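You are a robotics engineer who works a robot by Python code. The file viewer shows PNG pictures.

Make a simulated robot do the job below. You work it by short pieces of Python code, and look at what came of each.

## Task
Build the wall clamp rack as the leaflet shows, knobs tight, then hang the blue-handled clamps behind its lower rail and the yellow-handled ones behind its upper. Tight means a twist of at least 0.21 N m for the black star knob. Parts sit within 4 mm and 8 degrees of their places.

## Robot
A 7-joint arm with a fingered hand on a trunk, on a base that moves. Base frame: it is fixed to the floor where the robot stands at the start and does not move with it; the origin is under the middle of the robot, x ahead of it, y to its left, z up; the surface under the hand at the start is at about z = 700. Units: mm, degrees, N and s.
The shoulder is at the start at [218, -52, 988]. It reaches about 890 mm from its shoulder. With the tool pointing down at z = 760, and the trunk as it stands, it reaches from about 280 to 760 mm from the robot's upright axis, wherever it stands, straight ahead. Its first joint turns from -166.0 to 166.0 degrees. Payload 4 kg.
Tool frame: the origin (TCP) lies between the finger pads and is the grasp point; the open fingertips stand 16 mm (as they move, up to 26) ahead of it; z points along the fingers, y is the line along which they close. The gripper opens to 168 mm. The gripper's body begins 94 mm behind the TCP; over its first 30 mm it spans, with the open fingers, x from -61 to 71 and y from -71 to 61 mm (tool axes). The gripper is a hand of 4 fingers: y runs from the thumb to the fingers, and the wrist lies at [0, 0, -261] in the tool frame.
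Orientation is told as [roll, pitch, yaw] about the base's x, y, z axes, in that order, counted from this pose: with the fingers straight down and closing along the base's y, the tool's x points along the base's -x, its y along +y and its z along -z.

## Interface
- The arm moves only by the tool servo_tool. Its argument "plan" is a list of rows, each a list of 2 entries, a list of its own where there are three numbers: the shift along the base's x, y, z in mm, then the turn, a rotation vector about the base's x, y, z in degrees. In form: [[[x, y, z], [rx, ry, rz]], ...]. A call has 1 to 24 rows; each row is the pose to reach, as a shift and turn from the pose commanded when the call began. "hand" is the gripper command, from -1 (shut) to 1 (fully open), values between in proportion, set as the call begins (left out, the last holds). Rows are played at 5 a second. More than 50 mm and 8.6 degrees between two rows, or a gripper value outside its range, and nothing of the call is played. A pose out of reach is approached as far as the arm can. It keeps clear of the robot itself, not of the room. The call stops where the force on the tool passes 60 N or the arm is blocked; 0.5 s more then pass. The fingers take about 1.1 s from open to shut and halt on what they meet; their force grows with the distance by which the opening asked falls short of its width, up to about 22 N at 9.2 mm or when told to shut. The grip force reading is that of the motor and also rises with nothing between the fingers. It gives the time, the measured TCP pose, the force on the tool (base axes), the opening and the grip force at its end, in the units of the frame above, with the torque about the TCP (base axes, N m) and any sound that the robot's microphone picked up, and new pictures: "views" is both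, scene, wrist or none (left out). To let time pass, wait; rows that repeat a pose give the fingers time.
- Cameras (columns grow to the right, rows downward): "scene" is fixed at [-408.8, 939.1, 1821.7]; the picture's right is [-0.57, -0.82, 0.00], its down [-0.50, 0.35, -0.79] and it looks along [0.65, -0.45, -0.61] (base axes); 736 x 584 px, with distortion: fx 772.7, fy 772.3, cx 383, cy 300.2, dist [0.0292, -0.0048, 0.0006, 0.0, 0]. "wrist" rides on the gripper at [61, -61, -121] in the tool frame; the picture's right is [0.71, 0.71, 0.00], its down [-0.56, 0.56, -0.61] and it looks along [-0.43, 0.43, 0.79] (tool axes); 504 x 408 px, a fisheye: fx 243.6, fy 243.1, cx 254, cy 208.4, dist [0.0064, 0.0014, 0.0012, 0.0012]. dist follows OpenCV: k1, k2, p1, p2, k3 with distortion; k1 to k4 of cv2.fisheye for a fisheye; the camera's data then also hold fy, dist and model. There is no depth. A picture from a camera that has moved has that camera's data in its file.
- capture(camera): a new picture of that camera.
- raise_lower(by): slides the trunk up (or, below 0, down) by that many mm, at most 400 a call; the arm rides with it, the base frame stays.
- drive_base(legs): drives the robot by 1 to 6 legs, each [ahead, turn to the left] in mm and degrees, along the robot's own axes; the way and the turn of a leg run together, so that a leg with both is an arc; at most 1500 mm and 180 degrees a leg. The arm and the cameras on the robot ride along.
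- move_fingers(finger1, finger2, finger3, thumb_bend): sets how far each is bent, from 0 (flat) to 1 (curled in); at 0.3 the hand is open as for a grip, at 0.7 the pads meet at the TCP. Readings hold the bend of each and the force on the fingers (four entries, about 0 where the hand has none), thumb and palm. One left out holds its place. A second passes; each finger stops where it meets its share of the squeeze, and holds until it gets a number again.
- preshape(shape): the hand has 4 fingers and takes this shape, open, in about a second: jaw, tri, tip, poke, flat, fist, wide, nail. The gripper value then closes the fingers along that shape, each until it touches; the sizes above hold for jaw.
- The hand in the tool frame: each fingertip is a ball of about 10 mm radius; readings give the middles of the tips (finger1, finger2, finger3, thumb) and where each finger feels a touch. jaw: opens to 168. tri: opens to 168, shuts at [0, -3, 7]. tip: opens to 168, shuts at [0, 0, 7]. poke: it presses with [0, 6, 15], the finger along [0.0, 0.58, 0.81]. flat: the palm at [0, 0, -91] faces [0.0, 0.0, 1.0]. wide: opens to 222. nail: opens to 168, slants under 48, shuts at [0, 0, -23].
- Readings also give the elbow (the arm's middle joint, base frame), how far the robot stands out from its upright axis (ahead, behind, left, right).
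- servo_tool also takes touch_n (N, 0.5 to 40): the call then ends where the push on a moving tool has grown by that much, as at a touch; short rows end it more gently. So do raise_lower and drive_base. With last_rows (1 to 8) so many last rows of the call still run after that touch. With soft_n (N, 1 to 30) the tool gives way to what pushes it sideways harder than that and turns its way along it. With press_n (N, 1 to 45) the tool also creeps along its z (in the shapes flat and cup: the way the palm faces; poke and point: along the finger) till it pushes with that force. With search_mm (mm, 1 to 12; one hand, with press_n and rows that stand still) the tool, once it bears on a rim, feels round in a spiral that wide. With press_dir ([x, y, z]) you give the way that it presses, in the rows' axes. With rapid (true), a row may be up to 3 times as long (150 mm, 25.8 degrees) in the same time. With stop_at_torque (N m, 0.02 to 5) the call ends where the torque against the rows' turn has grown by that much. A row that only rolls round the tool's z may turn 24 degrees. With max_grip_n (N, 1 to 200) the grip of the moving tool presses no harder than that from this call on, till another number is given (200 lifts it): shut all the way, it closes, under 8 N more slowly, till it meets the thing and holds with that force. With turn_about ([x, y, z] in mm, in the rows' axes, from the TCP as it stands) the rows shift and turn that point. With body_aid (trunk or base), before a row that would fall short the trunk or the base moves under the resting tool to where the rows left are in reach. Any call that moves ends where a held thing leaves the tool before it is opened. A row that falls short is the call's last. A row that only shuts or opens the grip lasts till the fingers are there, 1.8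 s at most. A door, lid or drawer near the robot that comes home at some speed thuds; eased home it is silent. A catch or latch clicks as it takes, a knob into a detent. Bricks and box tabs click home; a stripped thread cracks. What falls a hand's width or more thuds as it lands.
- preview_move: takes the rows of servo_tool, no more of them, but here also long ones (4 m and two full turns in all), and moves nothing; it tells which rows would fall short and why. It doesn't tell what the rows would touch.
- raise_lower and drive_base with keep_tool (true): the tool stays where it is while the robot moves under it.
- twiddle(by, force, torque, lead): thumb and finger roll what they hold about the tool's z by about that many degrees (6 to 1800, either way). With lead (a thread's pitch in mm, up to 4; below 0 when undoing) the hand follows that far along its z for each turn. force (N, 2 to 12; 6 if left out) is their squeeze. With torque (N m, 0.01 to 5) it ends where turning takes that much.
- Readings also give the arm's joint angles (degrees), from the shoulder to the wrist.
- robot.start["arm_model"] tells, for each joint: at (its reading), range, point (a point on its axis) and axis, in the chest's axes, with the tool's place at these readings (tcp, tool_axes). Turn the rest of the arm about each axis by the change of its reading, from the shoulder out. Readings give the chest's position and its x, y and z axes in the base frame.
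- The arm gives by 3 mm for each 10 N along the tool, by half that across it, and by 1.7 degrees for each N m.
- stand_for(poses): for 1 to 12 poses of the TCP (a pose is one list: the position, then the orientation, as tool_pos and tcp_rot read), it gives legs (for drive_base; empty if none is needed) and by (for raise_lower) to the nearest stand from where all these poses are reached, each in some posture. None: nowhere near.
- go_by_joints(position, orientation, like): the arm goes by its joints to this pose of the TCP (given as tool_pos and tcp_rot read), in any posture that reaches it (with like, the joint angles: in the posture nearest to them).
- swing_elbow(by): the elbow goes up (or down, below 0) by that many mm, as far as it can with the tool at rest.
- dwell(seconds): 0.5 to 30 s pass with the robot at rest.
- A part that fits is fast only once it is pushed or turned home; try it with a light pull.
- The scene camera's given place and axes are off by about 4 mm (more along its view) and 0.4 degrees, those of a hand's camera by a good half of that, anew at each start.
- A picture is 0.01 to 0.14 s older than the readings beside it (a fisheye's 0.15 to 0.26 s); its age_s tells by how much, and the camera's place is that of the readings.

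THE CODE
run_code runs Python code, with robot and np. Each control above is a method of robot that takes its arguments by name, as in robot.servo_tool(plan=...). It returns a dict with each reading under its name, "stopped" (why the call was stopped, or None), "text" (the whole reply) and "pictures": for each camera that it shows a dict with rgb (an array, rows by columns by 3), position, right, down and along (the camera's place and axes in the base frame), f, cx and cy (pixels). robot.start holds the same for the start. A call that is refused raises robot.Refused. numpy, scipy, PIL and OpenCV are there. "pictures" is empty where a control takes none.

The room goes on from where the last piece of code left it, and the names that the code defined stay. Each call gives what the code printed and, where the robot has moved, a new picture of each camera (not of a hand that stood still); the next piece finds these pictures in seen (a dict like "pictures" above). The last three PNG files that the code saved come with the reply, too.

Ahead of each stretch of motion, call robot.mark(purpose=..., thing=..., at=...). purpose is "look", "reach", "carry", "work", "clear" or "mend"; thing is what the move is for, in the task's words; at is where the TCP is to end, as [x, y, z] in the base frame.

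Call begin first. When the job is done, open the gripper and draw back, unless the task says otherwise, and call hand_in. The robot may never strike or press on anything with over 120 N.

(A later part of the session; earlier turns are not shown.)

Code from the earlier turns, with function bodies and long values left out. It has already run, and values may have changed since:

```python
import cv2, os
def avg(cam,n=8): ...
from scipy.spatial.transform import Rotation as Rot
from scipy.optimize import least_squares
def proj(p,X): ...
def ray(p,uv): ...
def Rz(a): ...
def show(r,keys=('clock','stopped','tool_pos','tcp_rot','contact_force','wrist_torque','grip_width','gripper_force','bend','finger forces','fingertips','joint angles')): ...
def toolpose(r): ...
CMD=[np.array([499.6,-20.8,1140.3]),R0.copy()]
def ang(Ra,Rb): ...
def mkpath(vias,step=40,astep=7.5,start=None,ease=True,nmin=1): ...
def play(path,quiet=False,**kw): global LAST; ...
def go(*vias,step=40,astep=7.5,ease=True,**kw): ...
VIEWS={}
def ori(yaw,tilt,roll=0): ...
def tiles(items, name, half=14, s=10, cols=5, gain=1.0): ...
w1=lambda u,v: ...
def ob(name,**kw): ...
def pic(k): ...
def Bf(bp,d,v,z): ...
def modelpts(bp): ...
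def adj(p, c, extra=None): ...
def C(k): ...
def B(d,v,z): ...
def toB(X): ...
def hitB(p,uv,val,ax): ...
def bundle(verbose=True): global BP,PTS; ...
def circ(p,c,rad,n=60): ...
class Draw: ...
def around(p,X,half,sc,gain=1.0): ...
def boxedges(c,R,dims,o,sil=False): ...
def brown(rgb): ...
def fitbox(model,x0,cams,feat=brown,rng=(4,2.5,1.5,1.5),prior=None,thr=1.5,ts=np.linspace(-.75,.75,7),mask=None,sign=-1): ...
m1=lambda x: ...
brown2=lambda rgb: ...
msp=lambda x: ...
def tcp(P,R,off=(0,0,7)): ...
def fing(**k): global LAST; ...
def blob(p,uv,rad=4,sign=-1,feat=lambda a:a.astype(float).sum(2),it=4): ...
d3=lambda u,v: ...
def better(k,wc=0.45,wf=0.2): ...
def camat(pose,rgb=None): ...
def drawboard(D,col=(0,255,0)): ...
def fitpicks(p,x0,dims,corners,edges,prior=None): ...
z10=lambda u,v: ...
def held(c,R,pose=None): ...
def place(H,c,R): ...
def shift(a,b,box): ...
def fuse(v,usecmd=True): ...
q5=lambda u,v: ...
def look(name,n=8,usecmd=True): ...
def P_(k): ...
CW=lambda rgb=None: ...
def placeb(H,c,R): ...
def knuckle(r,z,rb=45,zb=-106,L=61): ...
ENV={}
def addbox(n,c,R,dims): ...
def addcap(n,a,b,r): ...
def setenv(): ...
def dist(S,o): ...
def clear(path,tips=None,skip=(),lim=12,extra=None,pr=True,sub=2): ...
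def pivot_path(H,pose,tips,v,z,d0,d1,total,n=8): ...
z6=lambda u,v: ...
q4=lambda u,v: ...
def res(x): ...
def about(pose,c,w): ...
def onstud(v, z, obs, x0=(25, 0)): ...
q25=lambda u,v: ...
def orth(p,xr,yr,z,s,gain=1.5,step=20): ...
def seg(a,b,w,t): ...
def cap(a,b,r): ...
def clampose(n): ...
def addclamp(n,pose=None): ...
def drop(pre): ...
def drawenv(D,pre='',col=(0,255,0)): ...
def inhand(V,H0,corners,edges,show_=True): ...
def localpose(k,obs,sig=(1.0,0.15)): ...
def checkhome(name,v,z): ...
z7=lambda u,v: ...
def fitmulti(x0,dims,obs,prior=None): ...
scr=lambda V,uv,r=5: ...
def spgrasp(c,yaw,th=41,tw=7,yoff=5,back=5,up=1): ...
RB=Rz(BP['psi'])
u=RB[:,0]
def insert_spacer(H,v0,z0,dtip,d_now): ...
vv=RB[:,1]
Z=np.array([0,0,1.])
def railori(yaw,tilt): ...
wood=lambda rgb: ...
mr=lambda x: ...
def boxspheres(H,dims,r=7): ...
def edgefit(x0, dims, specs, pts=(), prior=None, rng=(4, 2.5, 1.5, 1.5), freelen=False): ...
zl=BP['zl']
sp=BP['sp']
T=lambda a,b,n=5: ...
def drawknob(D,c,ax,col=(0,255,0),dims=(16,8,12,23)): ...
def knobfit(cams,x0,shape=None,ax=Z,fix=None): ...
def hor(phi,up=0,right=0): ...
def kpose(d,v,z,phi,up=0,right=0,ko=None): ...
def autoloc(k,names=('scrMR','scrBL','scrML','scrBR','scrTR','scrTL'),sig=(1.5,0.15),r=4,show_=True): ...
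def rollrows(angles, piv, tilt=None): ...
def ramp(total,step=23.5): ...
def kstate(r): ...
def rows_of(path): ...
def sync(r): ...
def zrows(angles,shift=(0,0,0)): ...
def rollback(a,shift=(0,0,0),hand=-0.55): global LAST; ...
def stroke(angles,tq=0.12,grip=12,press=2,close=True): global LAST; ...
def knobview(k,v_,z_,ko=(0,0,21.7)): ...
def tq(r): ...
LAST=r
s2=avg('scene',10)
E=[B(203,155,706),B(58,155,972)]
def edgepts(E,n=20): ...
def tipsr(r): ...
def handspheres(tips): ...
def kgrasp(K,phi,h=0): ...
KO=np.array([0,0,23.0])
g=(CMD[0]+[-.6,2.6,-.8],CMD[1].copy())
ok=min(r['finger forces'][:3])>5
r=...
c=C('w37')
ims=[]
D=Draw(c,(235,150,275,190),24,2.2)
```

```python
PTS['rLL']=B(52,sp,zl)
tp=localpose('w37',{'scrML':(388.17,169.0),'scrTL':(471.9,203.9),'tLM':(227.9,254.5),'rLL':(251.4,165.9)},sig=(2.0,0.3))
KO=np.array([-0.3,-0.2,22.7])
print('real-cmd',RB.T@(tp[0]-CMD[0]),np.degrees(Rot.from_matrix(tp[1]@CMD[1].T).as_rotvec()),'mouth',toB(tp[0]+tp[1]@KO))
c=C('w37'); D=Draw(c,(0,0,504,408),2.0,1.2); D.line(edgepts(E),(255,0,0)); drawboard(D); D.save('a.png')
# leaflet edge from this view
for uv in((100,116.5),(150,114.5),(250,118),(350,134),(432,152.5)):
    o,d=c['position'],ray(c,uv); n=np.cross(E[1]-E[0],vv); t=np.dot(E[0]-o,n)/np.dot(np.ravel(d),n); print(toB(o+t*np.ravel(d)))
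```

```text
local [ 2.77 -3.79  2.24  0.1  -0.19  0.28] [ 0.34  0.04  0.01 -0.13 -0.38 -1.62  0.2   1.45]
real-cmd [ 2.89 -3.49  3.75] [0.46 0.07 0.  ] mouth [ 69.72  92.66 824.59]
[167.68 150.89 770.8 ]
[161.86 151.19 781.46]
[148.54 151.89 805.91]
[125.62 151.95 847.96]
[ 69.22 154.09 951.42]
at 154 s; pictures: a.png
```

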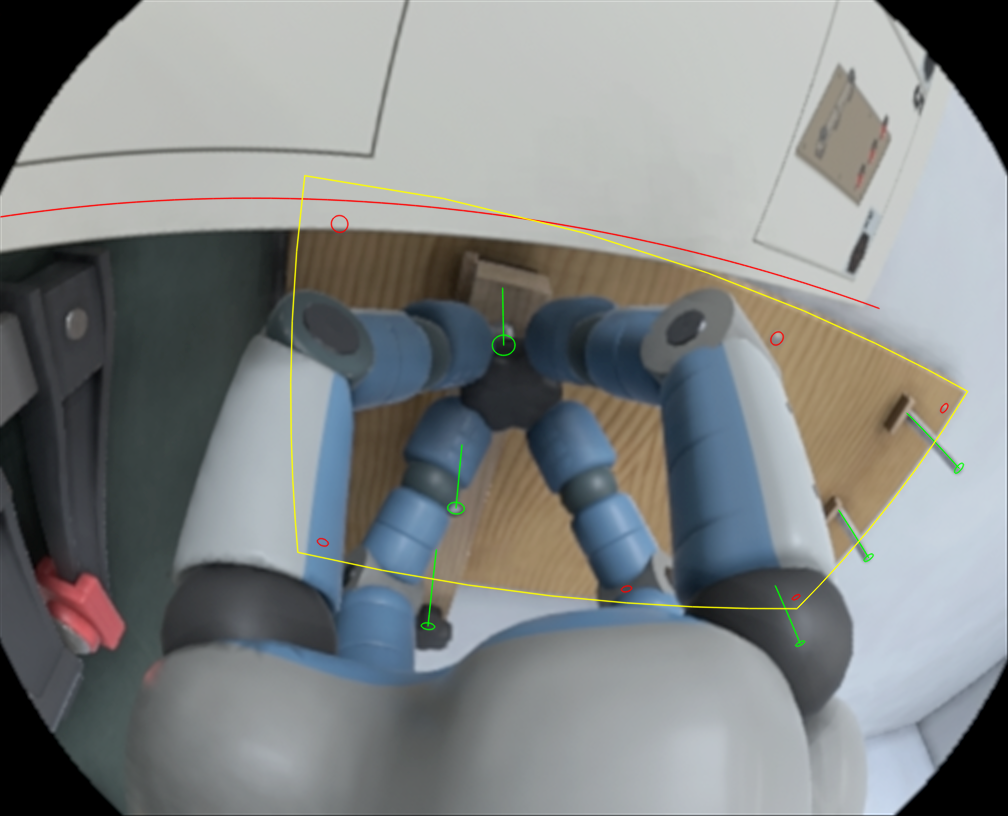

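```python
tp35=localpose('w35',{'scrMR':scr(VIEWS['w35'],(123,17),4),'scrML':scr(VIEWS['w35'],(42,191),3)},sig=(2,.3))
print(toB(tp35[0]))
ims=[]
for k,box,sc in(('s',(270,238,294,262),14),('s',(320,372,344,396),14),('w35',(9,228,33,252),14),('w37',(420,140,444,164),14)):
    ims.append(Draw(C(k),box,sc,1.0).im)
cv2.imwrite('a.png',np.hstack(ims)[...,::-1])
for k in VIEWS:
    c=C(k); uv=proj(c,E); 
    print(k,uv.round().tolist(),end='; ')
```

```text
local [ 0.82 -1.29 -0.68  0.07  0.08 -0.1 ] [ 0.15 -0.02 -0.07 -0.02]
[ 72.31 -95.11 819.94]
w0 [[323.0, 209.0], [300.0, 311.0]]; w1 [[441.0, 233.0], [339.0, 365.0]]; w2 [[468.0, 297.0], [342.0, 425.0]]; w3 [[470.0, 326.0], [336.0, 449.0]]; w3b [[471.0, 326.0], [336.0, 449.0]]; w4 [[467.0, 190.0], [281.0, 398.0]]; w5 [[467.0, 164.0], [303.0, 374.0]]; w5b [[467.0, 163.0], [303.0, 374.0]]; w6 [[492.0, 164.0], [325.0, 386.0]]; w7 [[555.0, 291.0], [283.0, 344.0]]; w8 [[531.0, 326.0], [252.0, 362.0]]; w9 [[512.0, 374.0], [242.0, 342.0]]; w10 [[531.0, 378.0], [257.0, 347.0]]; w11 [[528.0, 319.0], [403.0, 448.0]]; w12 [[523.0, 339.0], [398.0, 466.0]]; w13 [[490.0, 231.0], [326.0, 403.0]]; w14 [[502.0, 225.0], [341.0, 396.0]]; w15 [[508.0, 227.0], [345.0, 400.0]]; w16 [[514.0, 189.0], [371.0, 380.0]]; w17 [[527.0, 227.0], [362.0, 413.0]]; w18 [[549.0, 237.0], [361.0, 402.0]]; w19 [[470.0, 303.0], [375.0, 397.0]]; w20 [[469.0, 321.0], [370.0, 412.0]]; w21 [[462.0, 105.0], [220.0, 383.0]]; w22 [[563.0, 115.0], [255.0, 417.0]]; w23 [[352.0, 143.0], [307.0, 345.0]]; w24 [[345.0, 259.0], [337.0, 413.0]]; w25 [[354.0, 290.0], [340.0, 442.0]]; w26 [[459.0, 29.0], [528.0, 362.0]]; w27 [[456.0, -3.0], [578.0, 340.0]]; w28 [[479.0, -18.0], [555.0, 352.0]]; w29 [[295.0, 305.0], [184.0, 486.0]]; w30 [[299.0, 332.0], [183.0, 520.0]]; w31 [[260.0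, 426.0], [87.0, 285.0]]; w32 [[260.0, 427.0], [87.0, 287.0]]; w33 [[263.0, 430.0], [83.0, 294.0]]; w34 [[217.0, 428.0], [42.0, 268.0]]; w35 [[178.0, 426.0], [15.0, 242.0]]; w36 [[27.0, 137.0], [-1777.0, 313.0]]; w37 [[-140.0, 139.0], [439.0, 154.0]];
at 154 s; pictures: a.png
```

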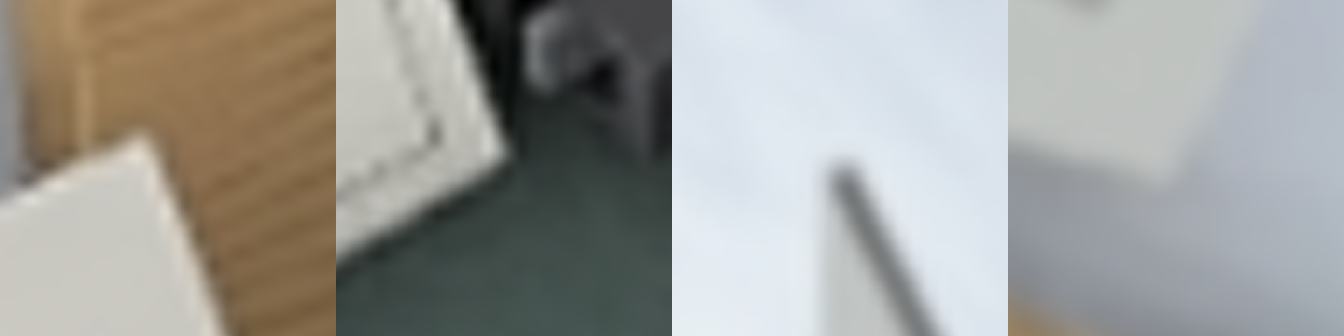

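```python
ob_={'s':(270+147/14,238+132/14),'w35':(9+(838-672)/14,228+165/14),'w37':(420+(1170-1008)/14,140+190/14)}
sres=least_squares(lambda x:np.concatenate([proj(C(k),x)[0]-uv for k,uv in ob_.items()]),E[1]); print(toB(sres.x),sres.fun)
Ct=sres.x; Cb=PTS['leafBR']; print(toB(Cb))
c=C('w37')
for uv in((100,116.5),(150,114.5),(250,118),(350,134),(432,152.5)):
    o,d=c['position'],np.ravel(ray(c,uv)); n=np.cross(Ct-Cb,vv); t=np.dot(Cb-o,n)/np.dot(d,n); print(toB(o+t*d))
```

```text
[ 53.51 151.67 966.62] [ 0.26 -0.05 -0.81  0.13 -0.5  -0.3 ]
[204.76 154.12 707.52]
[167.78 150.92 770.86]
[161.64 151.12 781.38]
[147.28 151.61 805.99]
[121.6  151.28 849.97]
[ 52.61 152.6  968.16]
at 154 s; pictures: none, as the robot has not moved
```

```python
mid=(Ct+Cb)/2; a1=(Ct-Cb); a1-=vv*np.dot(a1,vv); L=np.linalg.norm(a1); a1/=L; nn=np.cross(a1,vv)
ENV['leaf']=('b',B(toB(mid)[0],151.5+209,mid[2])-nn*1.5,np.c_[a1,vv,nn],np.array([L/2,209,1.5]))
ct=CW(VIEWS['w37']['rgb']); D=Draw(ct,(60,120,450,360),3.5,1.2); S,N=handspheres(LAST['fingertips'])
for x,n in zip(S,N):
    if n[0]=='f' and n[2] in 'kt': D.ball(x[:3],x[3]); print(n,x)
D.save('a.png')
```

```text
f1k [ 52.53   0.   -45.47  11.5 ]
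f1t [20.1  0.   6.2 10. ]
f2k [  0.    54.12 -45.68  11.5 ]
f2t [ 0.  22.2  6.3 10. ]
f3k [-52.89   0.   -45.51  11.5 ]
f3t [-20.7   0.    6.3  10. ]
f4k [  0.   -53.48 -45.59  11.5 ]
f4t [  0.  -20.    5.4  10. ]
at 154 s; pictures: a.png
```

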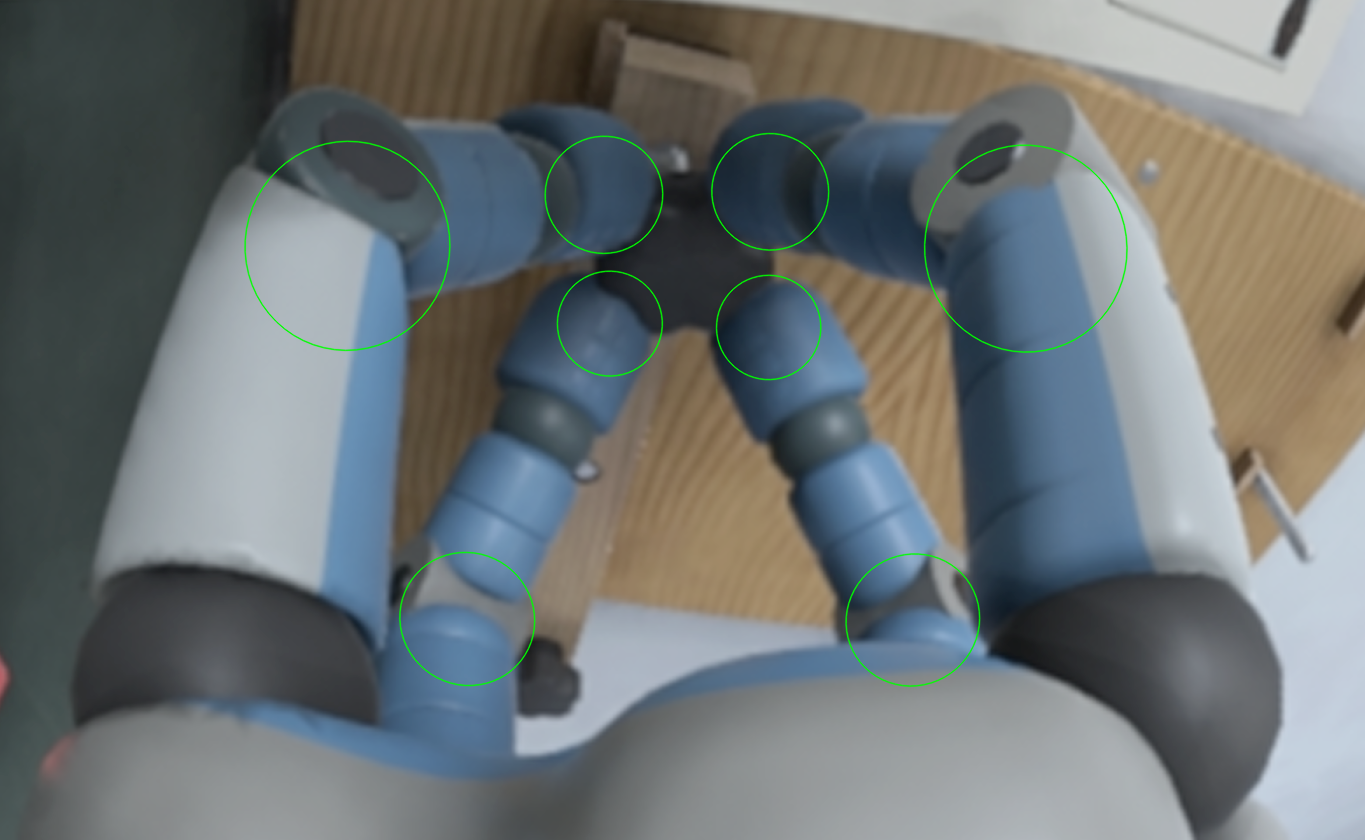

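```python
for up,right,rr,back in((0,6,21.5,0),(0,7,21.5,0),(4.5,6.5,21.5,0),(4.5,7.5,21.5,0),(5,11,28,3),(6,12,28,3),(6,12,28,5),(6,13,28,4)):
    for d_ in (60,56,52):
        path=[tcp(B(d_+16+back,sp,zl),hor(ph,up,right),(0,0,6.7)) for ph in range(0,360,4)]
        o=clear(path,tipsr(rr),skip=('K1','knob','stud'),lim=5,pr=False,sub=1)
        print(up,right,rr,back,d_,{k:(a,b,4*c) for k,(a,b,c) in o.items()})
for ph in range(112,170,8): print(ph,clear([tcp(B(60,sp,zl),hor(ph,0,4),KO)],tipsr(21.5),skip=('K1','stud'),lim=8,pr=False))
```

```text
0 6 21.5 0 60 {'leaf': (-1.5, 'f2k', 0), 'Y2boss': (-7.3, 'cam', 32), 'Y2screw': (-1.0, 'cam', 28), 'Y2arm': (-6.3, 'cam', 40), 'Y2col': (-8.4, 'cam', 60), 'Y2bar': (1.4, 'cam', 64)}
0 6 21.5 0 56 {'leaf': (-1.1, 'f1k', 96), 'Y2boss': (-7.4, 'cam', 32), 'Y2arm': (-7.6, 'cam', 44), 'Y2screw': (-0.7, 'cam', 28), 'Y2col': (-8.4, 'cam', 60), 'Y2bar': (1.4, 'cam', 64)}
0 6 21.5 0 52 {'leaf': (-0.2, 'f1k', 100), 'RL': (3.5, 'f4t', 356), 'Y2boss': (-7.4, 'cam', 32), 'Y2arm': (-7.7, 'cam', 44), 'Y2screw': (0.4, 'cam', 28), 'Y2col': (-8.4, 'cam', 60), 'Y2bar': (1.4, 'cam', 64)}
0 7 21.5 0 60 {'leaf': (-0.5, 'f4k', 180), 'Y2boss': (-7.4, 'cam', 32), 'Y2arm': (-6.5, 'cam', 40), 'Y2screw': (-1.6, 'cam', 32), 'Y2col': (-7.5, 'cam', 60), 'Y2bar': (2.0, 'cam', 64)}
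0 7 21.5 0 56 {'leaf': (-0.2, 'f2k', 4), 'Y2boss': (-7.5, 'cam', 36), 'Y2arm': (-7.7, 'cam', 44), 'Y2screw': (-1.3, 'cam', 32), 'Y2col': (-7.6, 'cam', 60), 'Y2bar': (2.0, 'cam', 64)}
0 7 21.5 0 52 {'leaf': (0.6, 'f4k', 188), 'RL': (3.1, 'f4t', 356), 'Y2boss': (-7.5, 'cam', 36), 'Y2arm': (-7.7, 'cam', 44), 'Y2screw': (-0.2, 'cam', 32), 'Y2col': (-7.6, 'cam', 60), 'Y2bar': (1.9, 'cam', 64)}
4.5 6.5 21.5 0 60 {'leaf': (-1.0, 'f3k', 272), 'Y2boss': (4.6, 'cam', 36), 'Y2col': (2.7, 'cam', 60)}
4.5 6.5 21.5 0 56 {'leaf': (-0.9, 'f3k', 272), 'Y2boss': (3.3, 'cam', 36), 'Y2arm': (4.6, 'cam', 40), 'Y2col': (2.6, 'cam', 60)}
4.5 6.5 21.5 0 52 {'leaf': (-0.3, 'f2k', 8), 'RL': (2.7, 'f3t', 56), 'Y2boss': (2.8, 'cam', 36), 'Y2arm': (3.5, 'cam', 44), 'Y2col': (2.6, 'cam', 60)}
4.5 7.5 21.5 0 60 {'leaf': (-0.0, 'f3k', 272), 'Y2boss': (3.9, 'cam', 36), 'Y2col': (3.3, 'cam', 60)}
4.5 7.5 21.5 0 56 {'leaf': (0.0, 'f1k', 92), 'Y2boss': (2.7, 'cam', 36), 'Y2arm': (4.5, 'cam', 40), 'Y2col': (3.2, 'cam', 60)}
4.5 7.5 21.5 0 52 {'leaf': (0.5, 'f1k', 96), 'RL': (2.4, 'f3t', 56), 'Y2boss': (2.4, 'cam', 36), 'Y2arm': (3.4, 'cam', 44), 'Y2col': (3.2, 'cam', 60)}
5 11 28 3 60 {'leaf': (-0.4, 'f1k', 84)}
5 11 28 3 56 {'leaf': (-1.0, 'f3k', 268), 'Y2boss': (3.8, 'cam', 40)}
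5 11 28 3 52 {'leaf': (-1.2, 'f2k', 0), 'RL': (2.9, 'f4t', 340), 'Y2boss': (2.8, 'cam', 40)}
6 12 28 3 60 {'leaf': (1.0, 'f1k', 84)}
6 12 28 3 56 {'leaf': (0.2, 'f1k', 88)}
6 12 28 3 52 {'leaf': (-0.1, 'f2k', 0), 'RL': (2.2, 'f3t', 60)}
6 12 28 5 60 {'leaf': (1.6, 'f2k', 352)}
6 12 28 5 56 {'leaf': (0.6, 'f2k', 356)}
6 12 28 5 52 {'leaf': (0.0, 'f2k', 0), 'RL': (4.2, 'f3t', 60)}
6 13 28 4 60 {'leaf': (2.6, 'f2k', 352)}
6 13 28 4 56 {'leaf': (1.6, 'f4k', 176)}
6 13 28 4 52 {'leaf': (1.1, 'f4k', 180), 'RL': (2.8, 'f4t', 336)}
112 {'leaf': (1.9, 'f1k', 0)}
120 {'leaf': (6.1, 'f1k', 0)}
128 {}
136 {}
144 {}
152 {'leaf': (6.6, 'f4p', 0)}
160 {'leaf': (3.2, 'f4p', 0)}
168 {'leaf': (0.4, 'f4p', 0)}
at 154 s; pictures: none, as the robot has not moved
```

```python
BIAS=(tp[0]+tp[1]@KO)-(CMD[0]+CMD[1]@KO); print(RB.T@BIAS)
robot.mark(purpose='carry',thing='second black star knob onto lower left stud',at=list(map(float,kpose(60,sp,zl,120,0,4.5)[0])))
path=[kpose(67,sp,zl-.2,120,0,4.2)]+[kpose(d,sp,zl-.2,120,0,4.5) for d in(64.8,63,61.5,60,58.5,57,55.5,54)]
r=play(path,touch_n=3); tp=toolpose(r); print('mouth (reading)',toB(tp[0]+tp[1]@KO))
p=look('w38',12,usecmd=False); c=C('w38'); ims=[]
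for n in ['scrML','scrTL','tLM']:
    uv=proj(c,PTS[n])[0]; print(n,uv)
    D=Draw(c,(int(uv[0])-12,int(uv[1])-12,int(uv[0])+12,int(uv[1])+12),12,1.3); D.ball(PTS[n],1.0); ims.append(D.im)
cv2.imwrite('b.png',np.hstack(ims)[...,::-1]); knobview('w38',sp,zl,KO)
```

```text
[ 2.89 -3.49  3.75]
!! resync; aim was [729.95 322.4  817.83] [ 90.    30.   -78.98] | clock: 154.9
clock=154.9; stopped=stopped in row 5: the force on the tool changed by as much as was asked; the commanded pose now lies on the row's line, as far along as the tool got; tool_pos=[722.7, 321.7, 818.5]; tcp_rot=[89.8, 30.6, -79.3]; contact_force=[-1.1, -0.8, -0.2]; wrist_torque=[-0.01, -0.03, 0.02]; grip_width=25.0; gripper_force=12.0; bend=[0.65, 0.64, 0.65, 0.64]; finger forces=[13.3, 11.2, 13.1, 0.0, 10.8, 0.0]; fingertips=[[20.1, -0.1, 6.2], [-0.6, 22.2, 6.3], [-20.7, -0.2, 6.3], [0.2, -20.0, 5.4]]; joint angles=[-70.9, 43.6, 83.2, 82.1, 48.9, -67.9, 77.4]
mouth (reading) [ 64.17  98.2  818.11]
scrML [392.58 177.91]
scrTL [474.27 210.26]
tLM [233.33 264.  ]
at 155 s; pictures: scene, wrist, b.png, a.png
```

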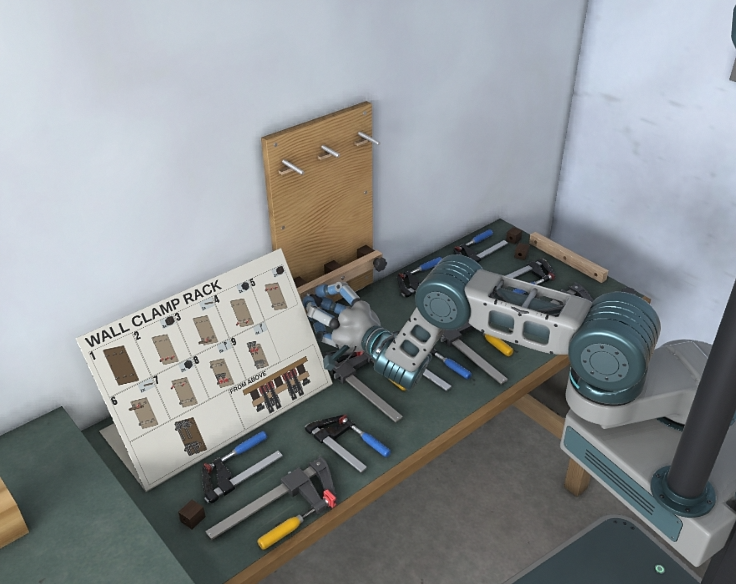

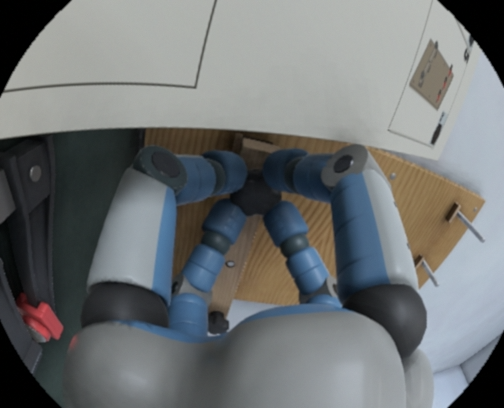

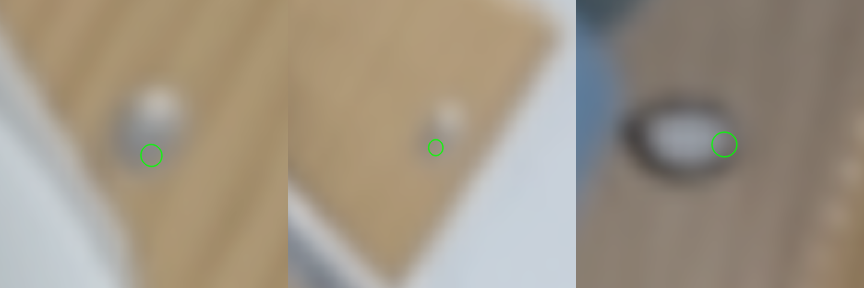

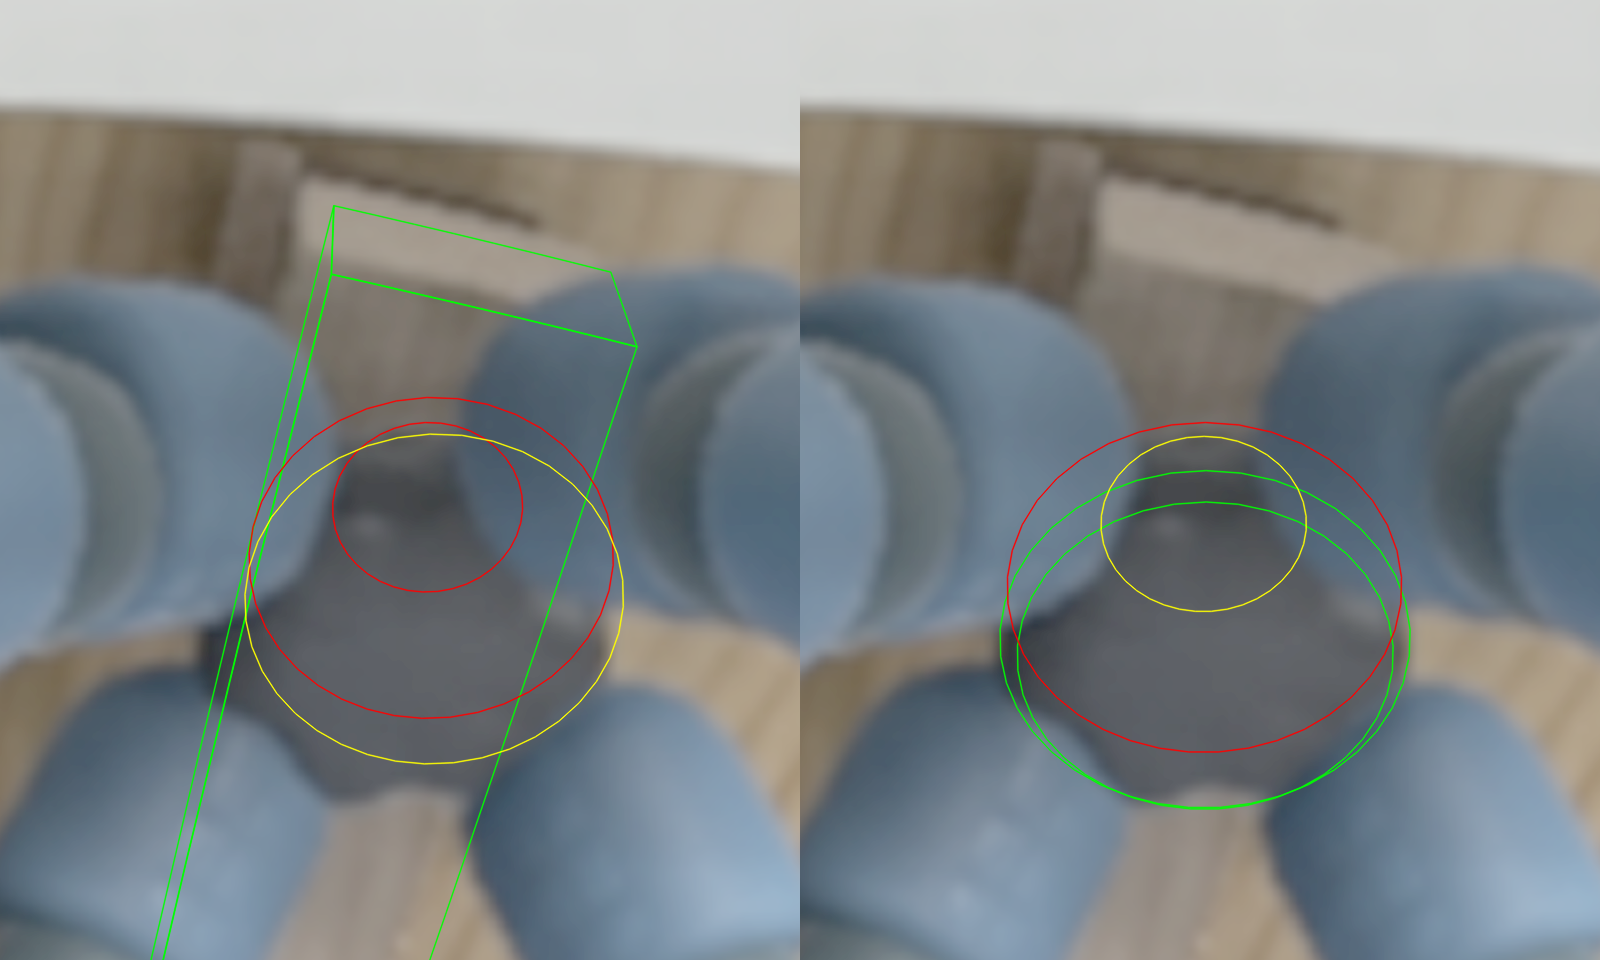

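```python
tp=localpose('w38',{'scrML':(380+151/12,165+128/12),'scrTL':(462+(443-288)/12,198+128/12),'tLM':(221+(690-576)/12,252+140/12)},sig=(2.5,0.3))
print('mouth',toB(tp[0]+tp[1]@KO), 'real-read',RB.T@(tp[0]-toolpose(LAST)[0]))
c=C('w38')
for uv in((100,130),(250,128.5),(350,143)):
    o,d=c['position'],np.ravel(ray(c,uv)); n=np.cross(Ct-Cb,vv); t=np.dot(Cb-o,n)/np.dot(d,n); print(toB(o+t*d))
knobview('w38',sp,zl,KO)
```

```text
local [ 2.92 -2.1   2.76  0.11 -0.16 -0.04] [-0.4   0.29  0.15  0.12  0.35 -0.27]
mouth [ 62.17  96.05 820.98] real-read [ 2.   -2.14  2.81]
[167.38 152.39 771.56]
[149.11 153.16 802.86]
[125.97 152.29 842.5 ]
at 155 s; pictures: a.png
```

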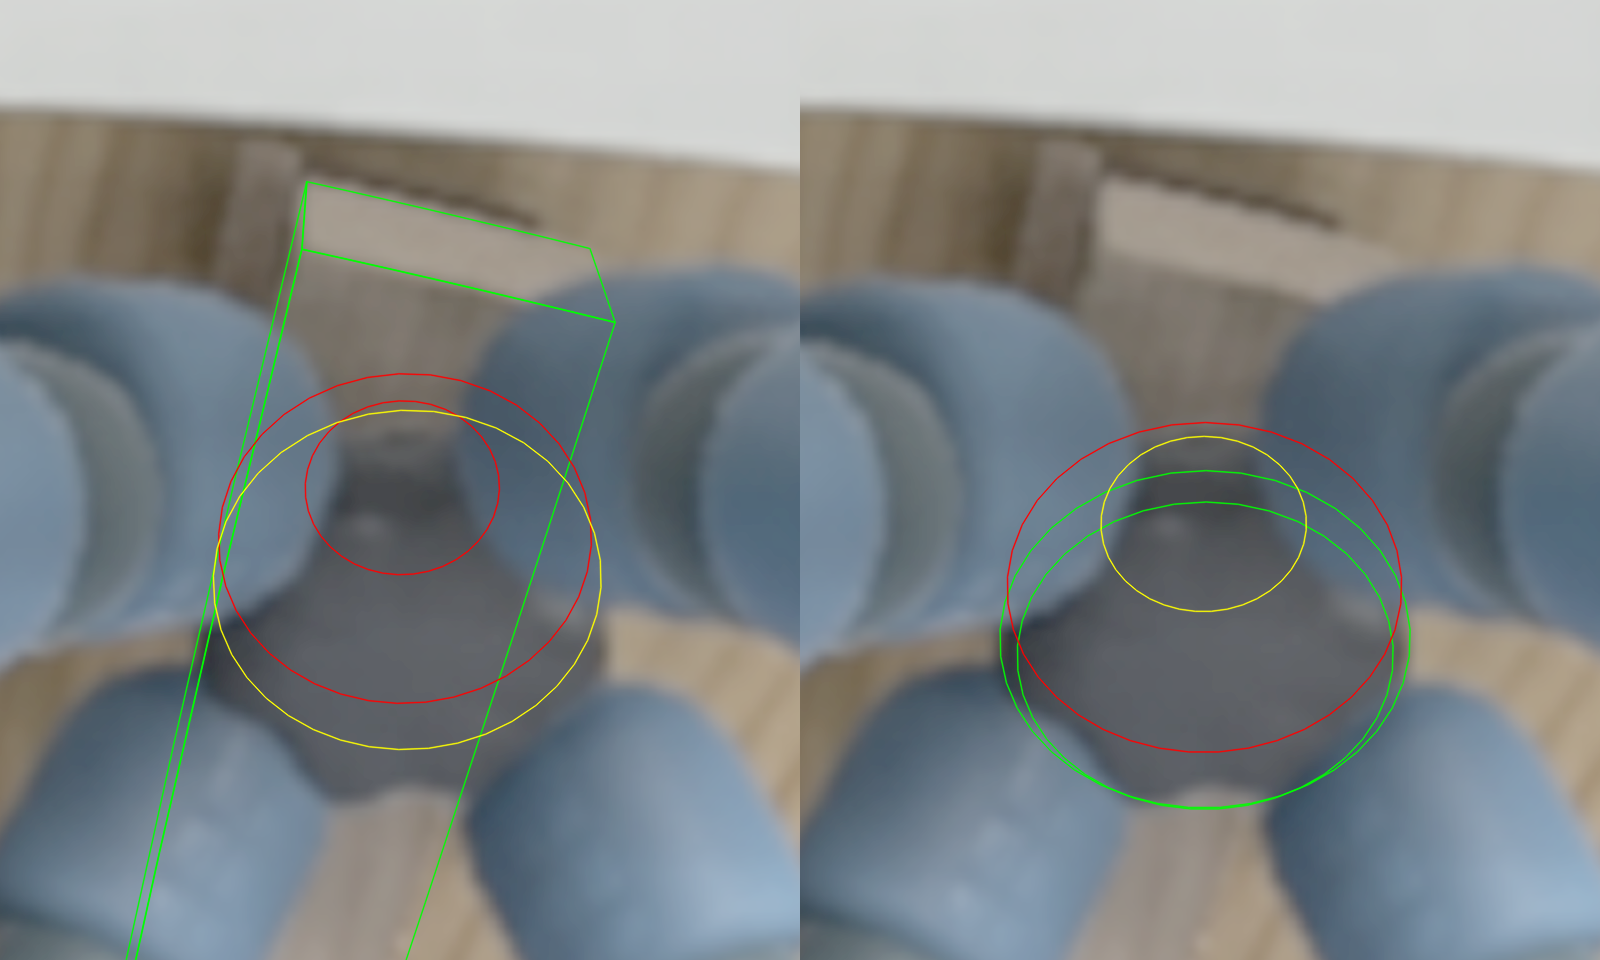

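```python
piv=KO-[0,0,9]; p0,Ra=CMD[0].copy(),CMD[1].copy(); c0=p0+Ra@piv-vv*0.9+Z*0.2
seq=[(3,0),(10,0),(18,0),(26,0.6),(33.5,2),(41,3.5),(60,3.5),(83,3.5),(106,3.5),(121,3.5),(126,3.5)]
path=[]
for a,t in seq:
    R=Rz(t)@Ra@Rz(a); path.append((c0-R@piv,R))
print(robot.preview_move(plan=rows_of(path))['text'][:100])
robot.mark(purpose='work',thing='screw black star knob onto lower left stud',at=list(map(float,path[-1][0])))
r=play(path,press_n=3,stop_at_torque=0.15); kstate(r)
if not r['stopped']:
    F=np.array(r['contact_force']); s_=-CMD[1][:,2]*(0.3*max(0,-F@CMD[1][:,2])+1.4)
    r=robot.servo_tool(plan=[[list(map(float,s_)),[0,0,0]]]*3); LAST=r; show(r); kstate(r)
```

```text
every row is in reach
fingertips at the last pose, as now bent (base frame): [[733.0, 303.0, 826.0],
!! resync; aim was [723.1  319.49 818.31] [-89.81  23.4  104.38] | clock: 157.6
clock=157.6; stopped=None; tool_pos=[727.9, 321.7, 820.3]; tcp_rot=[-90.0, 23.3, 104.4]; contact_force=[-4.2, 1.8, 3.9]; wrist_torque=[0.02, -0.1, -0.02]; grip_width=25.7; gripper_force=11.5; bend=[0.65, 0.65, 0.65, 0.64]; finger forces=[14.0, 11.2, 12.9, 0.1, 11.8, 0.1]; fingertips=[[20.1, -0.1, 6.2], [-0.3, 22.4, 5.0], [-20.7, -0.2, 6.3], [0.2, -20.0, 5.4]]; joint angles=[-79.8, 66.8, 80.1, 79.6, -4.0, -69.7, 153.1]
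mouth [ 59.22  99.54 820.37] allow [20.0, -360.0] sound None mean None
clock=158.7; stopped=None; tool_pos=[728.7, 322.7, 821.2]; tcp_rot=[-90.1, 23.3, 104.4]; contact_force=[-0.5, 2.9, 2.1]; wrist_torque=[0.01, -0.04, 0.02]; grip_width=24.6; gripper_force=11.8; bend=[0.65, 0.64, 0.65, 0.64]; finger forces=[12.2, 9.9, 11.7, 0.0, 10.1, 0.0]; fingertips=[[20.1, -0.1, 6.2], [-0.5, 21.5, 6.4], [-20.7, -0.2, 6.3], [0.2, -20.0, 5.4]]; joint angles=[-79.6, 66.8, 79.8, 80.2, -4.7, -70.0, 152.4]
mouth [ 58.31 100.46 821.3 ] allow [20.0, -360.0] sound None mean [0.23, 3.54, 2.71]
at 159 s; pictures: scene, wrist
```

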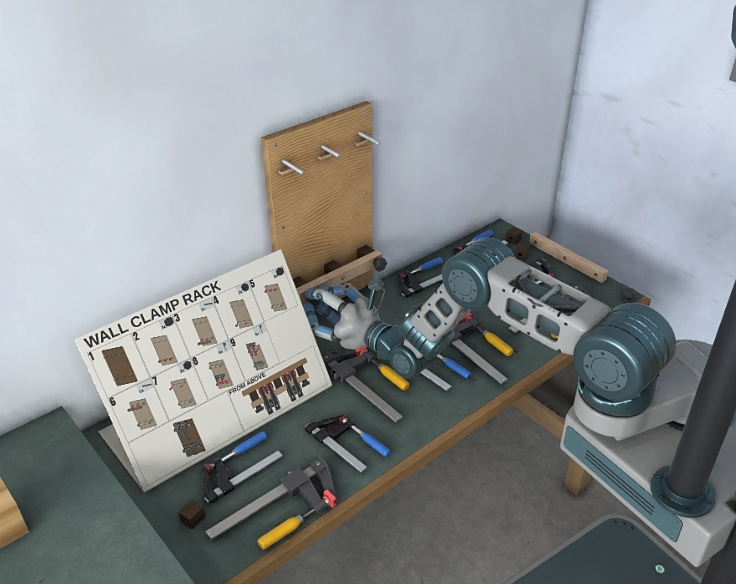

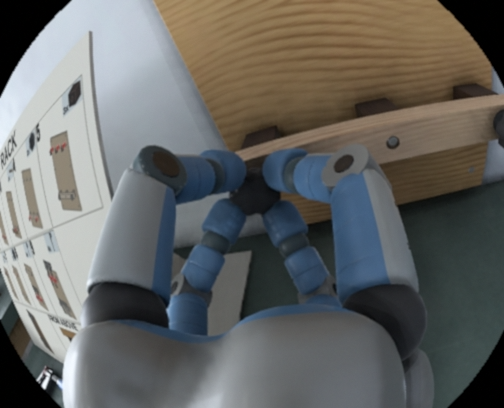

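```python
s3=avg('scene',10); p=look('w39',12,usecmd=False)
a=Draw(C(s2),(60,230,360,510),3,1).im; b=Draw(C(s3),(60,230,360,510),3,1).im
cv2.imwrite('a.png',np.hstack([a,b])[...,::-1])
d_=np.abs(a.astype(int)-b).astype(np.uint8); cv2.imwrite('b.png',d_[...,::-1])
D=Draw(C('w39'),(0,0,504,408),2.5,1.2); drawboard(D); D.line(edgepts([Cb,Ct]),(255,0,0)); D.box3(B(42,0,zl),RB,[20,230,28]); D.save('c.png')
```

```text
at 159 s; pictures: a.png, b.png, c.png
```

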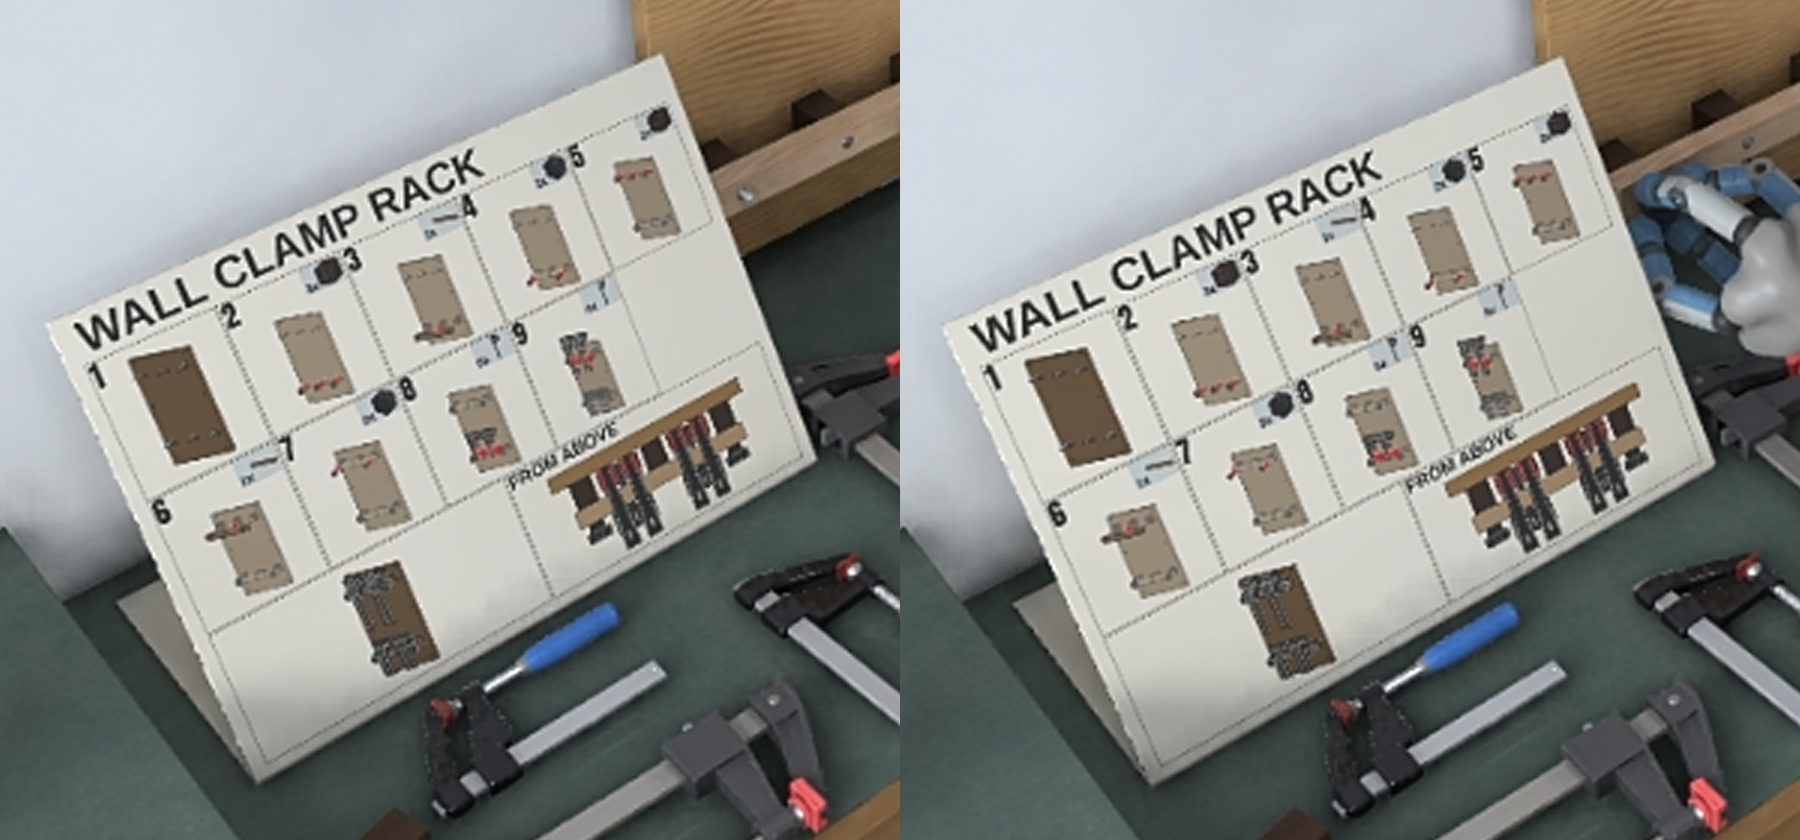

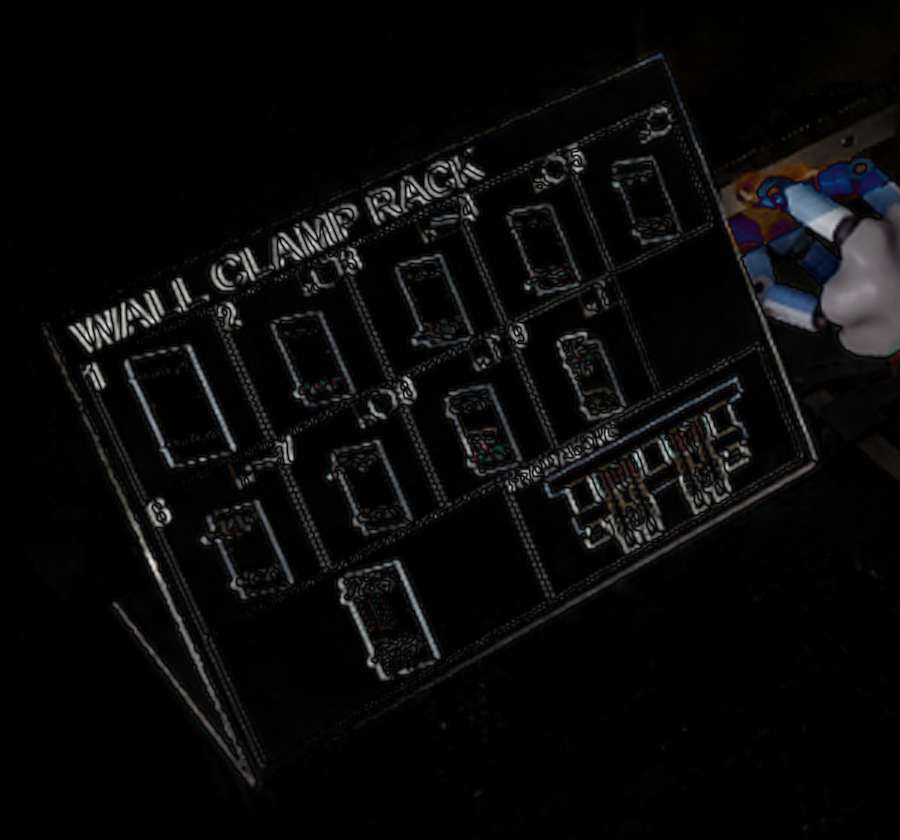

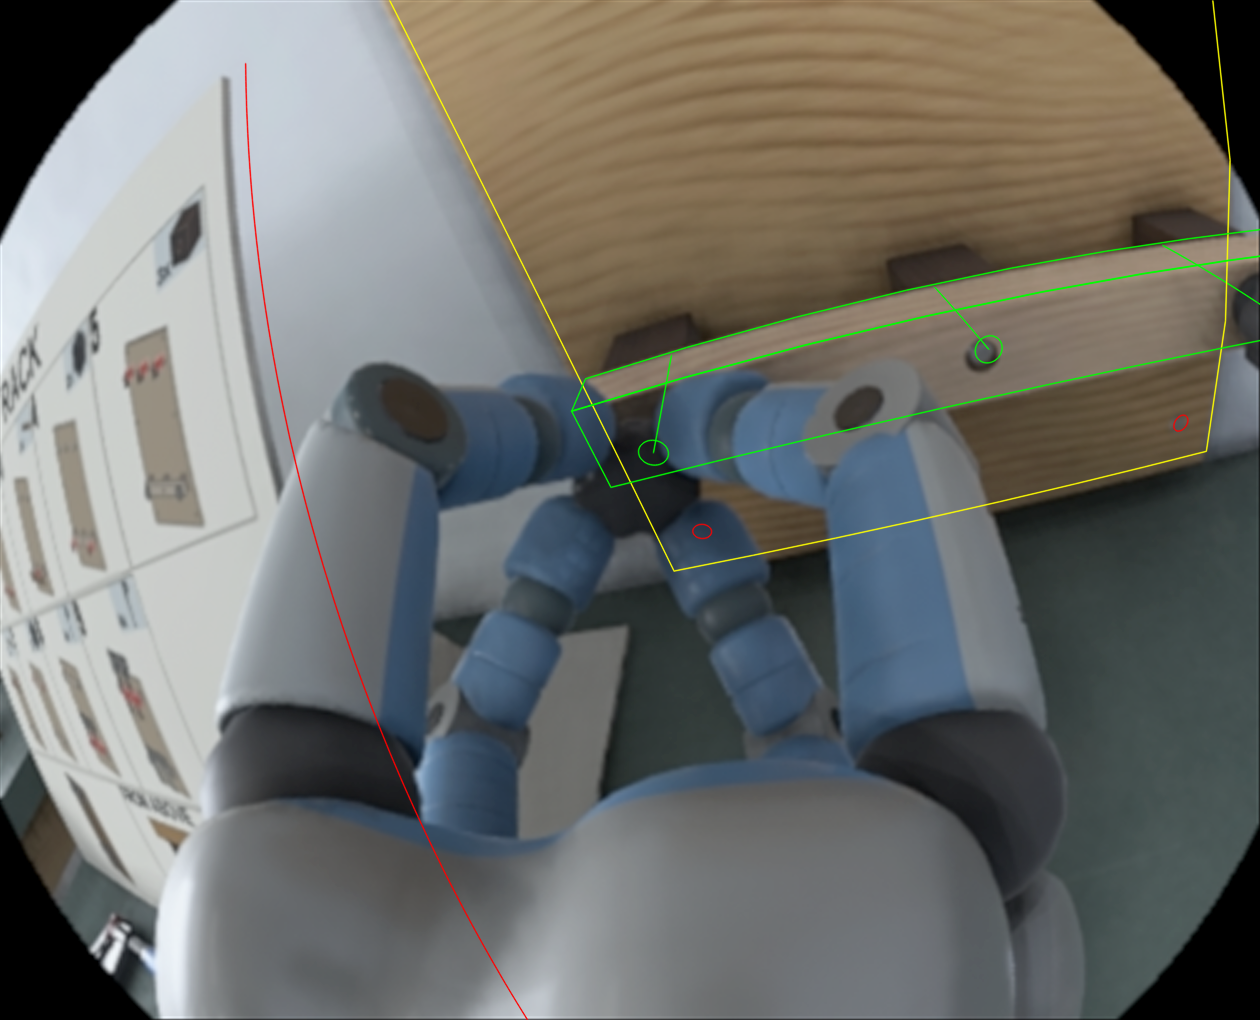

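```python
c=C('w39'); ims=[]
for n in ['scrBR','tLM']:
    uv=proj(c,PTS[n])[0]; print(n,uv)
    D=Draw(c,(int(uv[0])-12,int(uv[1])-12,int(uv[0])+12,int(uv[1])+12),12,1.6); D.ball(PTS[n],1.0); ims.append(D.im)
ims.append(Draw(c,(80,20,104,44),12,1).im)
cv2.imwrite('b.png',np.hstack(ims)[...,::-1]); knobview('w39',sp,zl,KO)
Draw(C(s3),(290,270,350,330),14,1.3).save('c.png')
```

```text
scrBR [472.17 169.07]
tLM [395.32 139.59]
at 159 s; pictures: b.png, a.png, c.png
```

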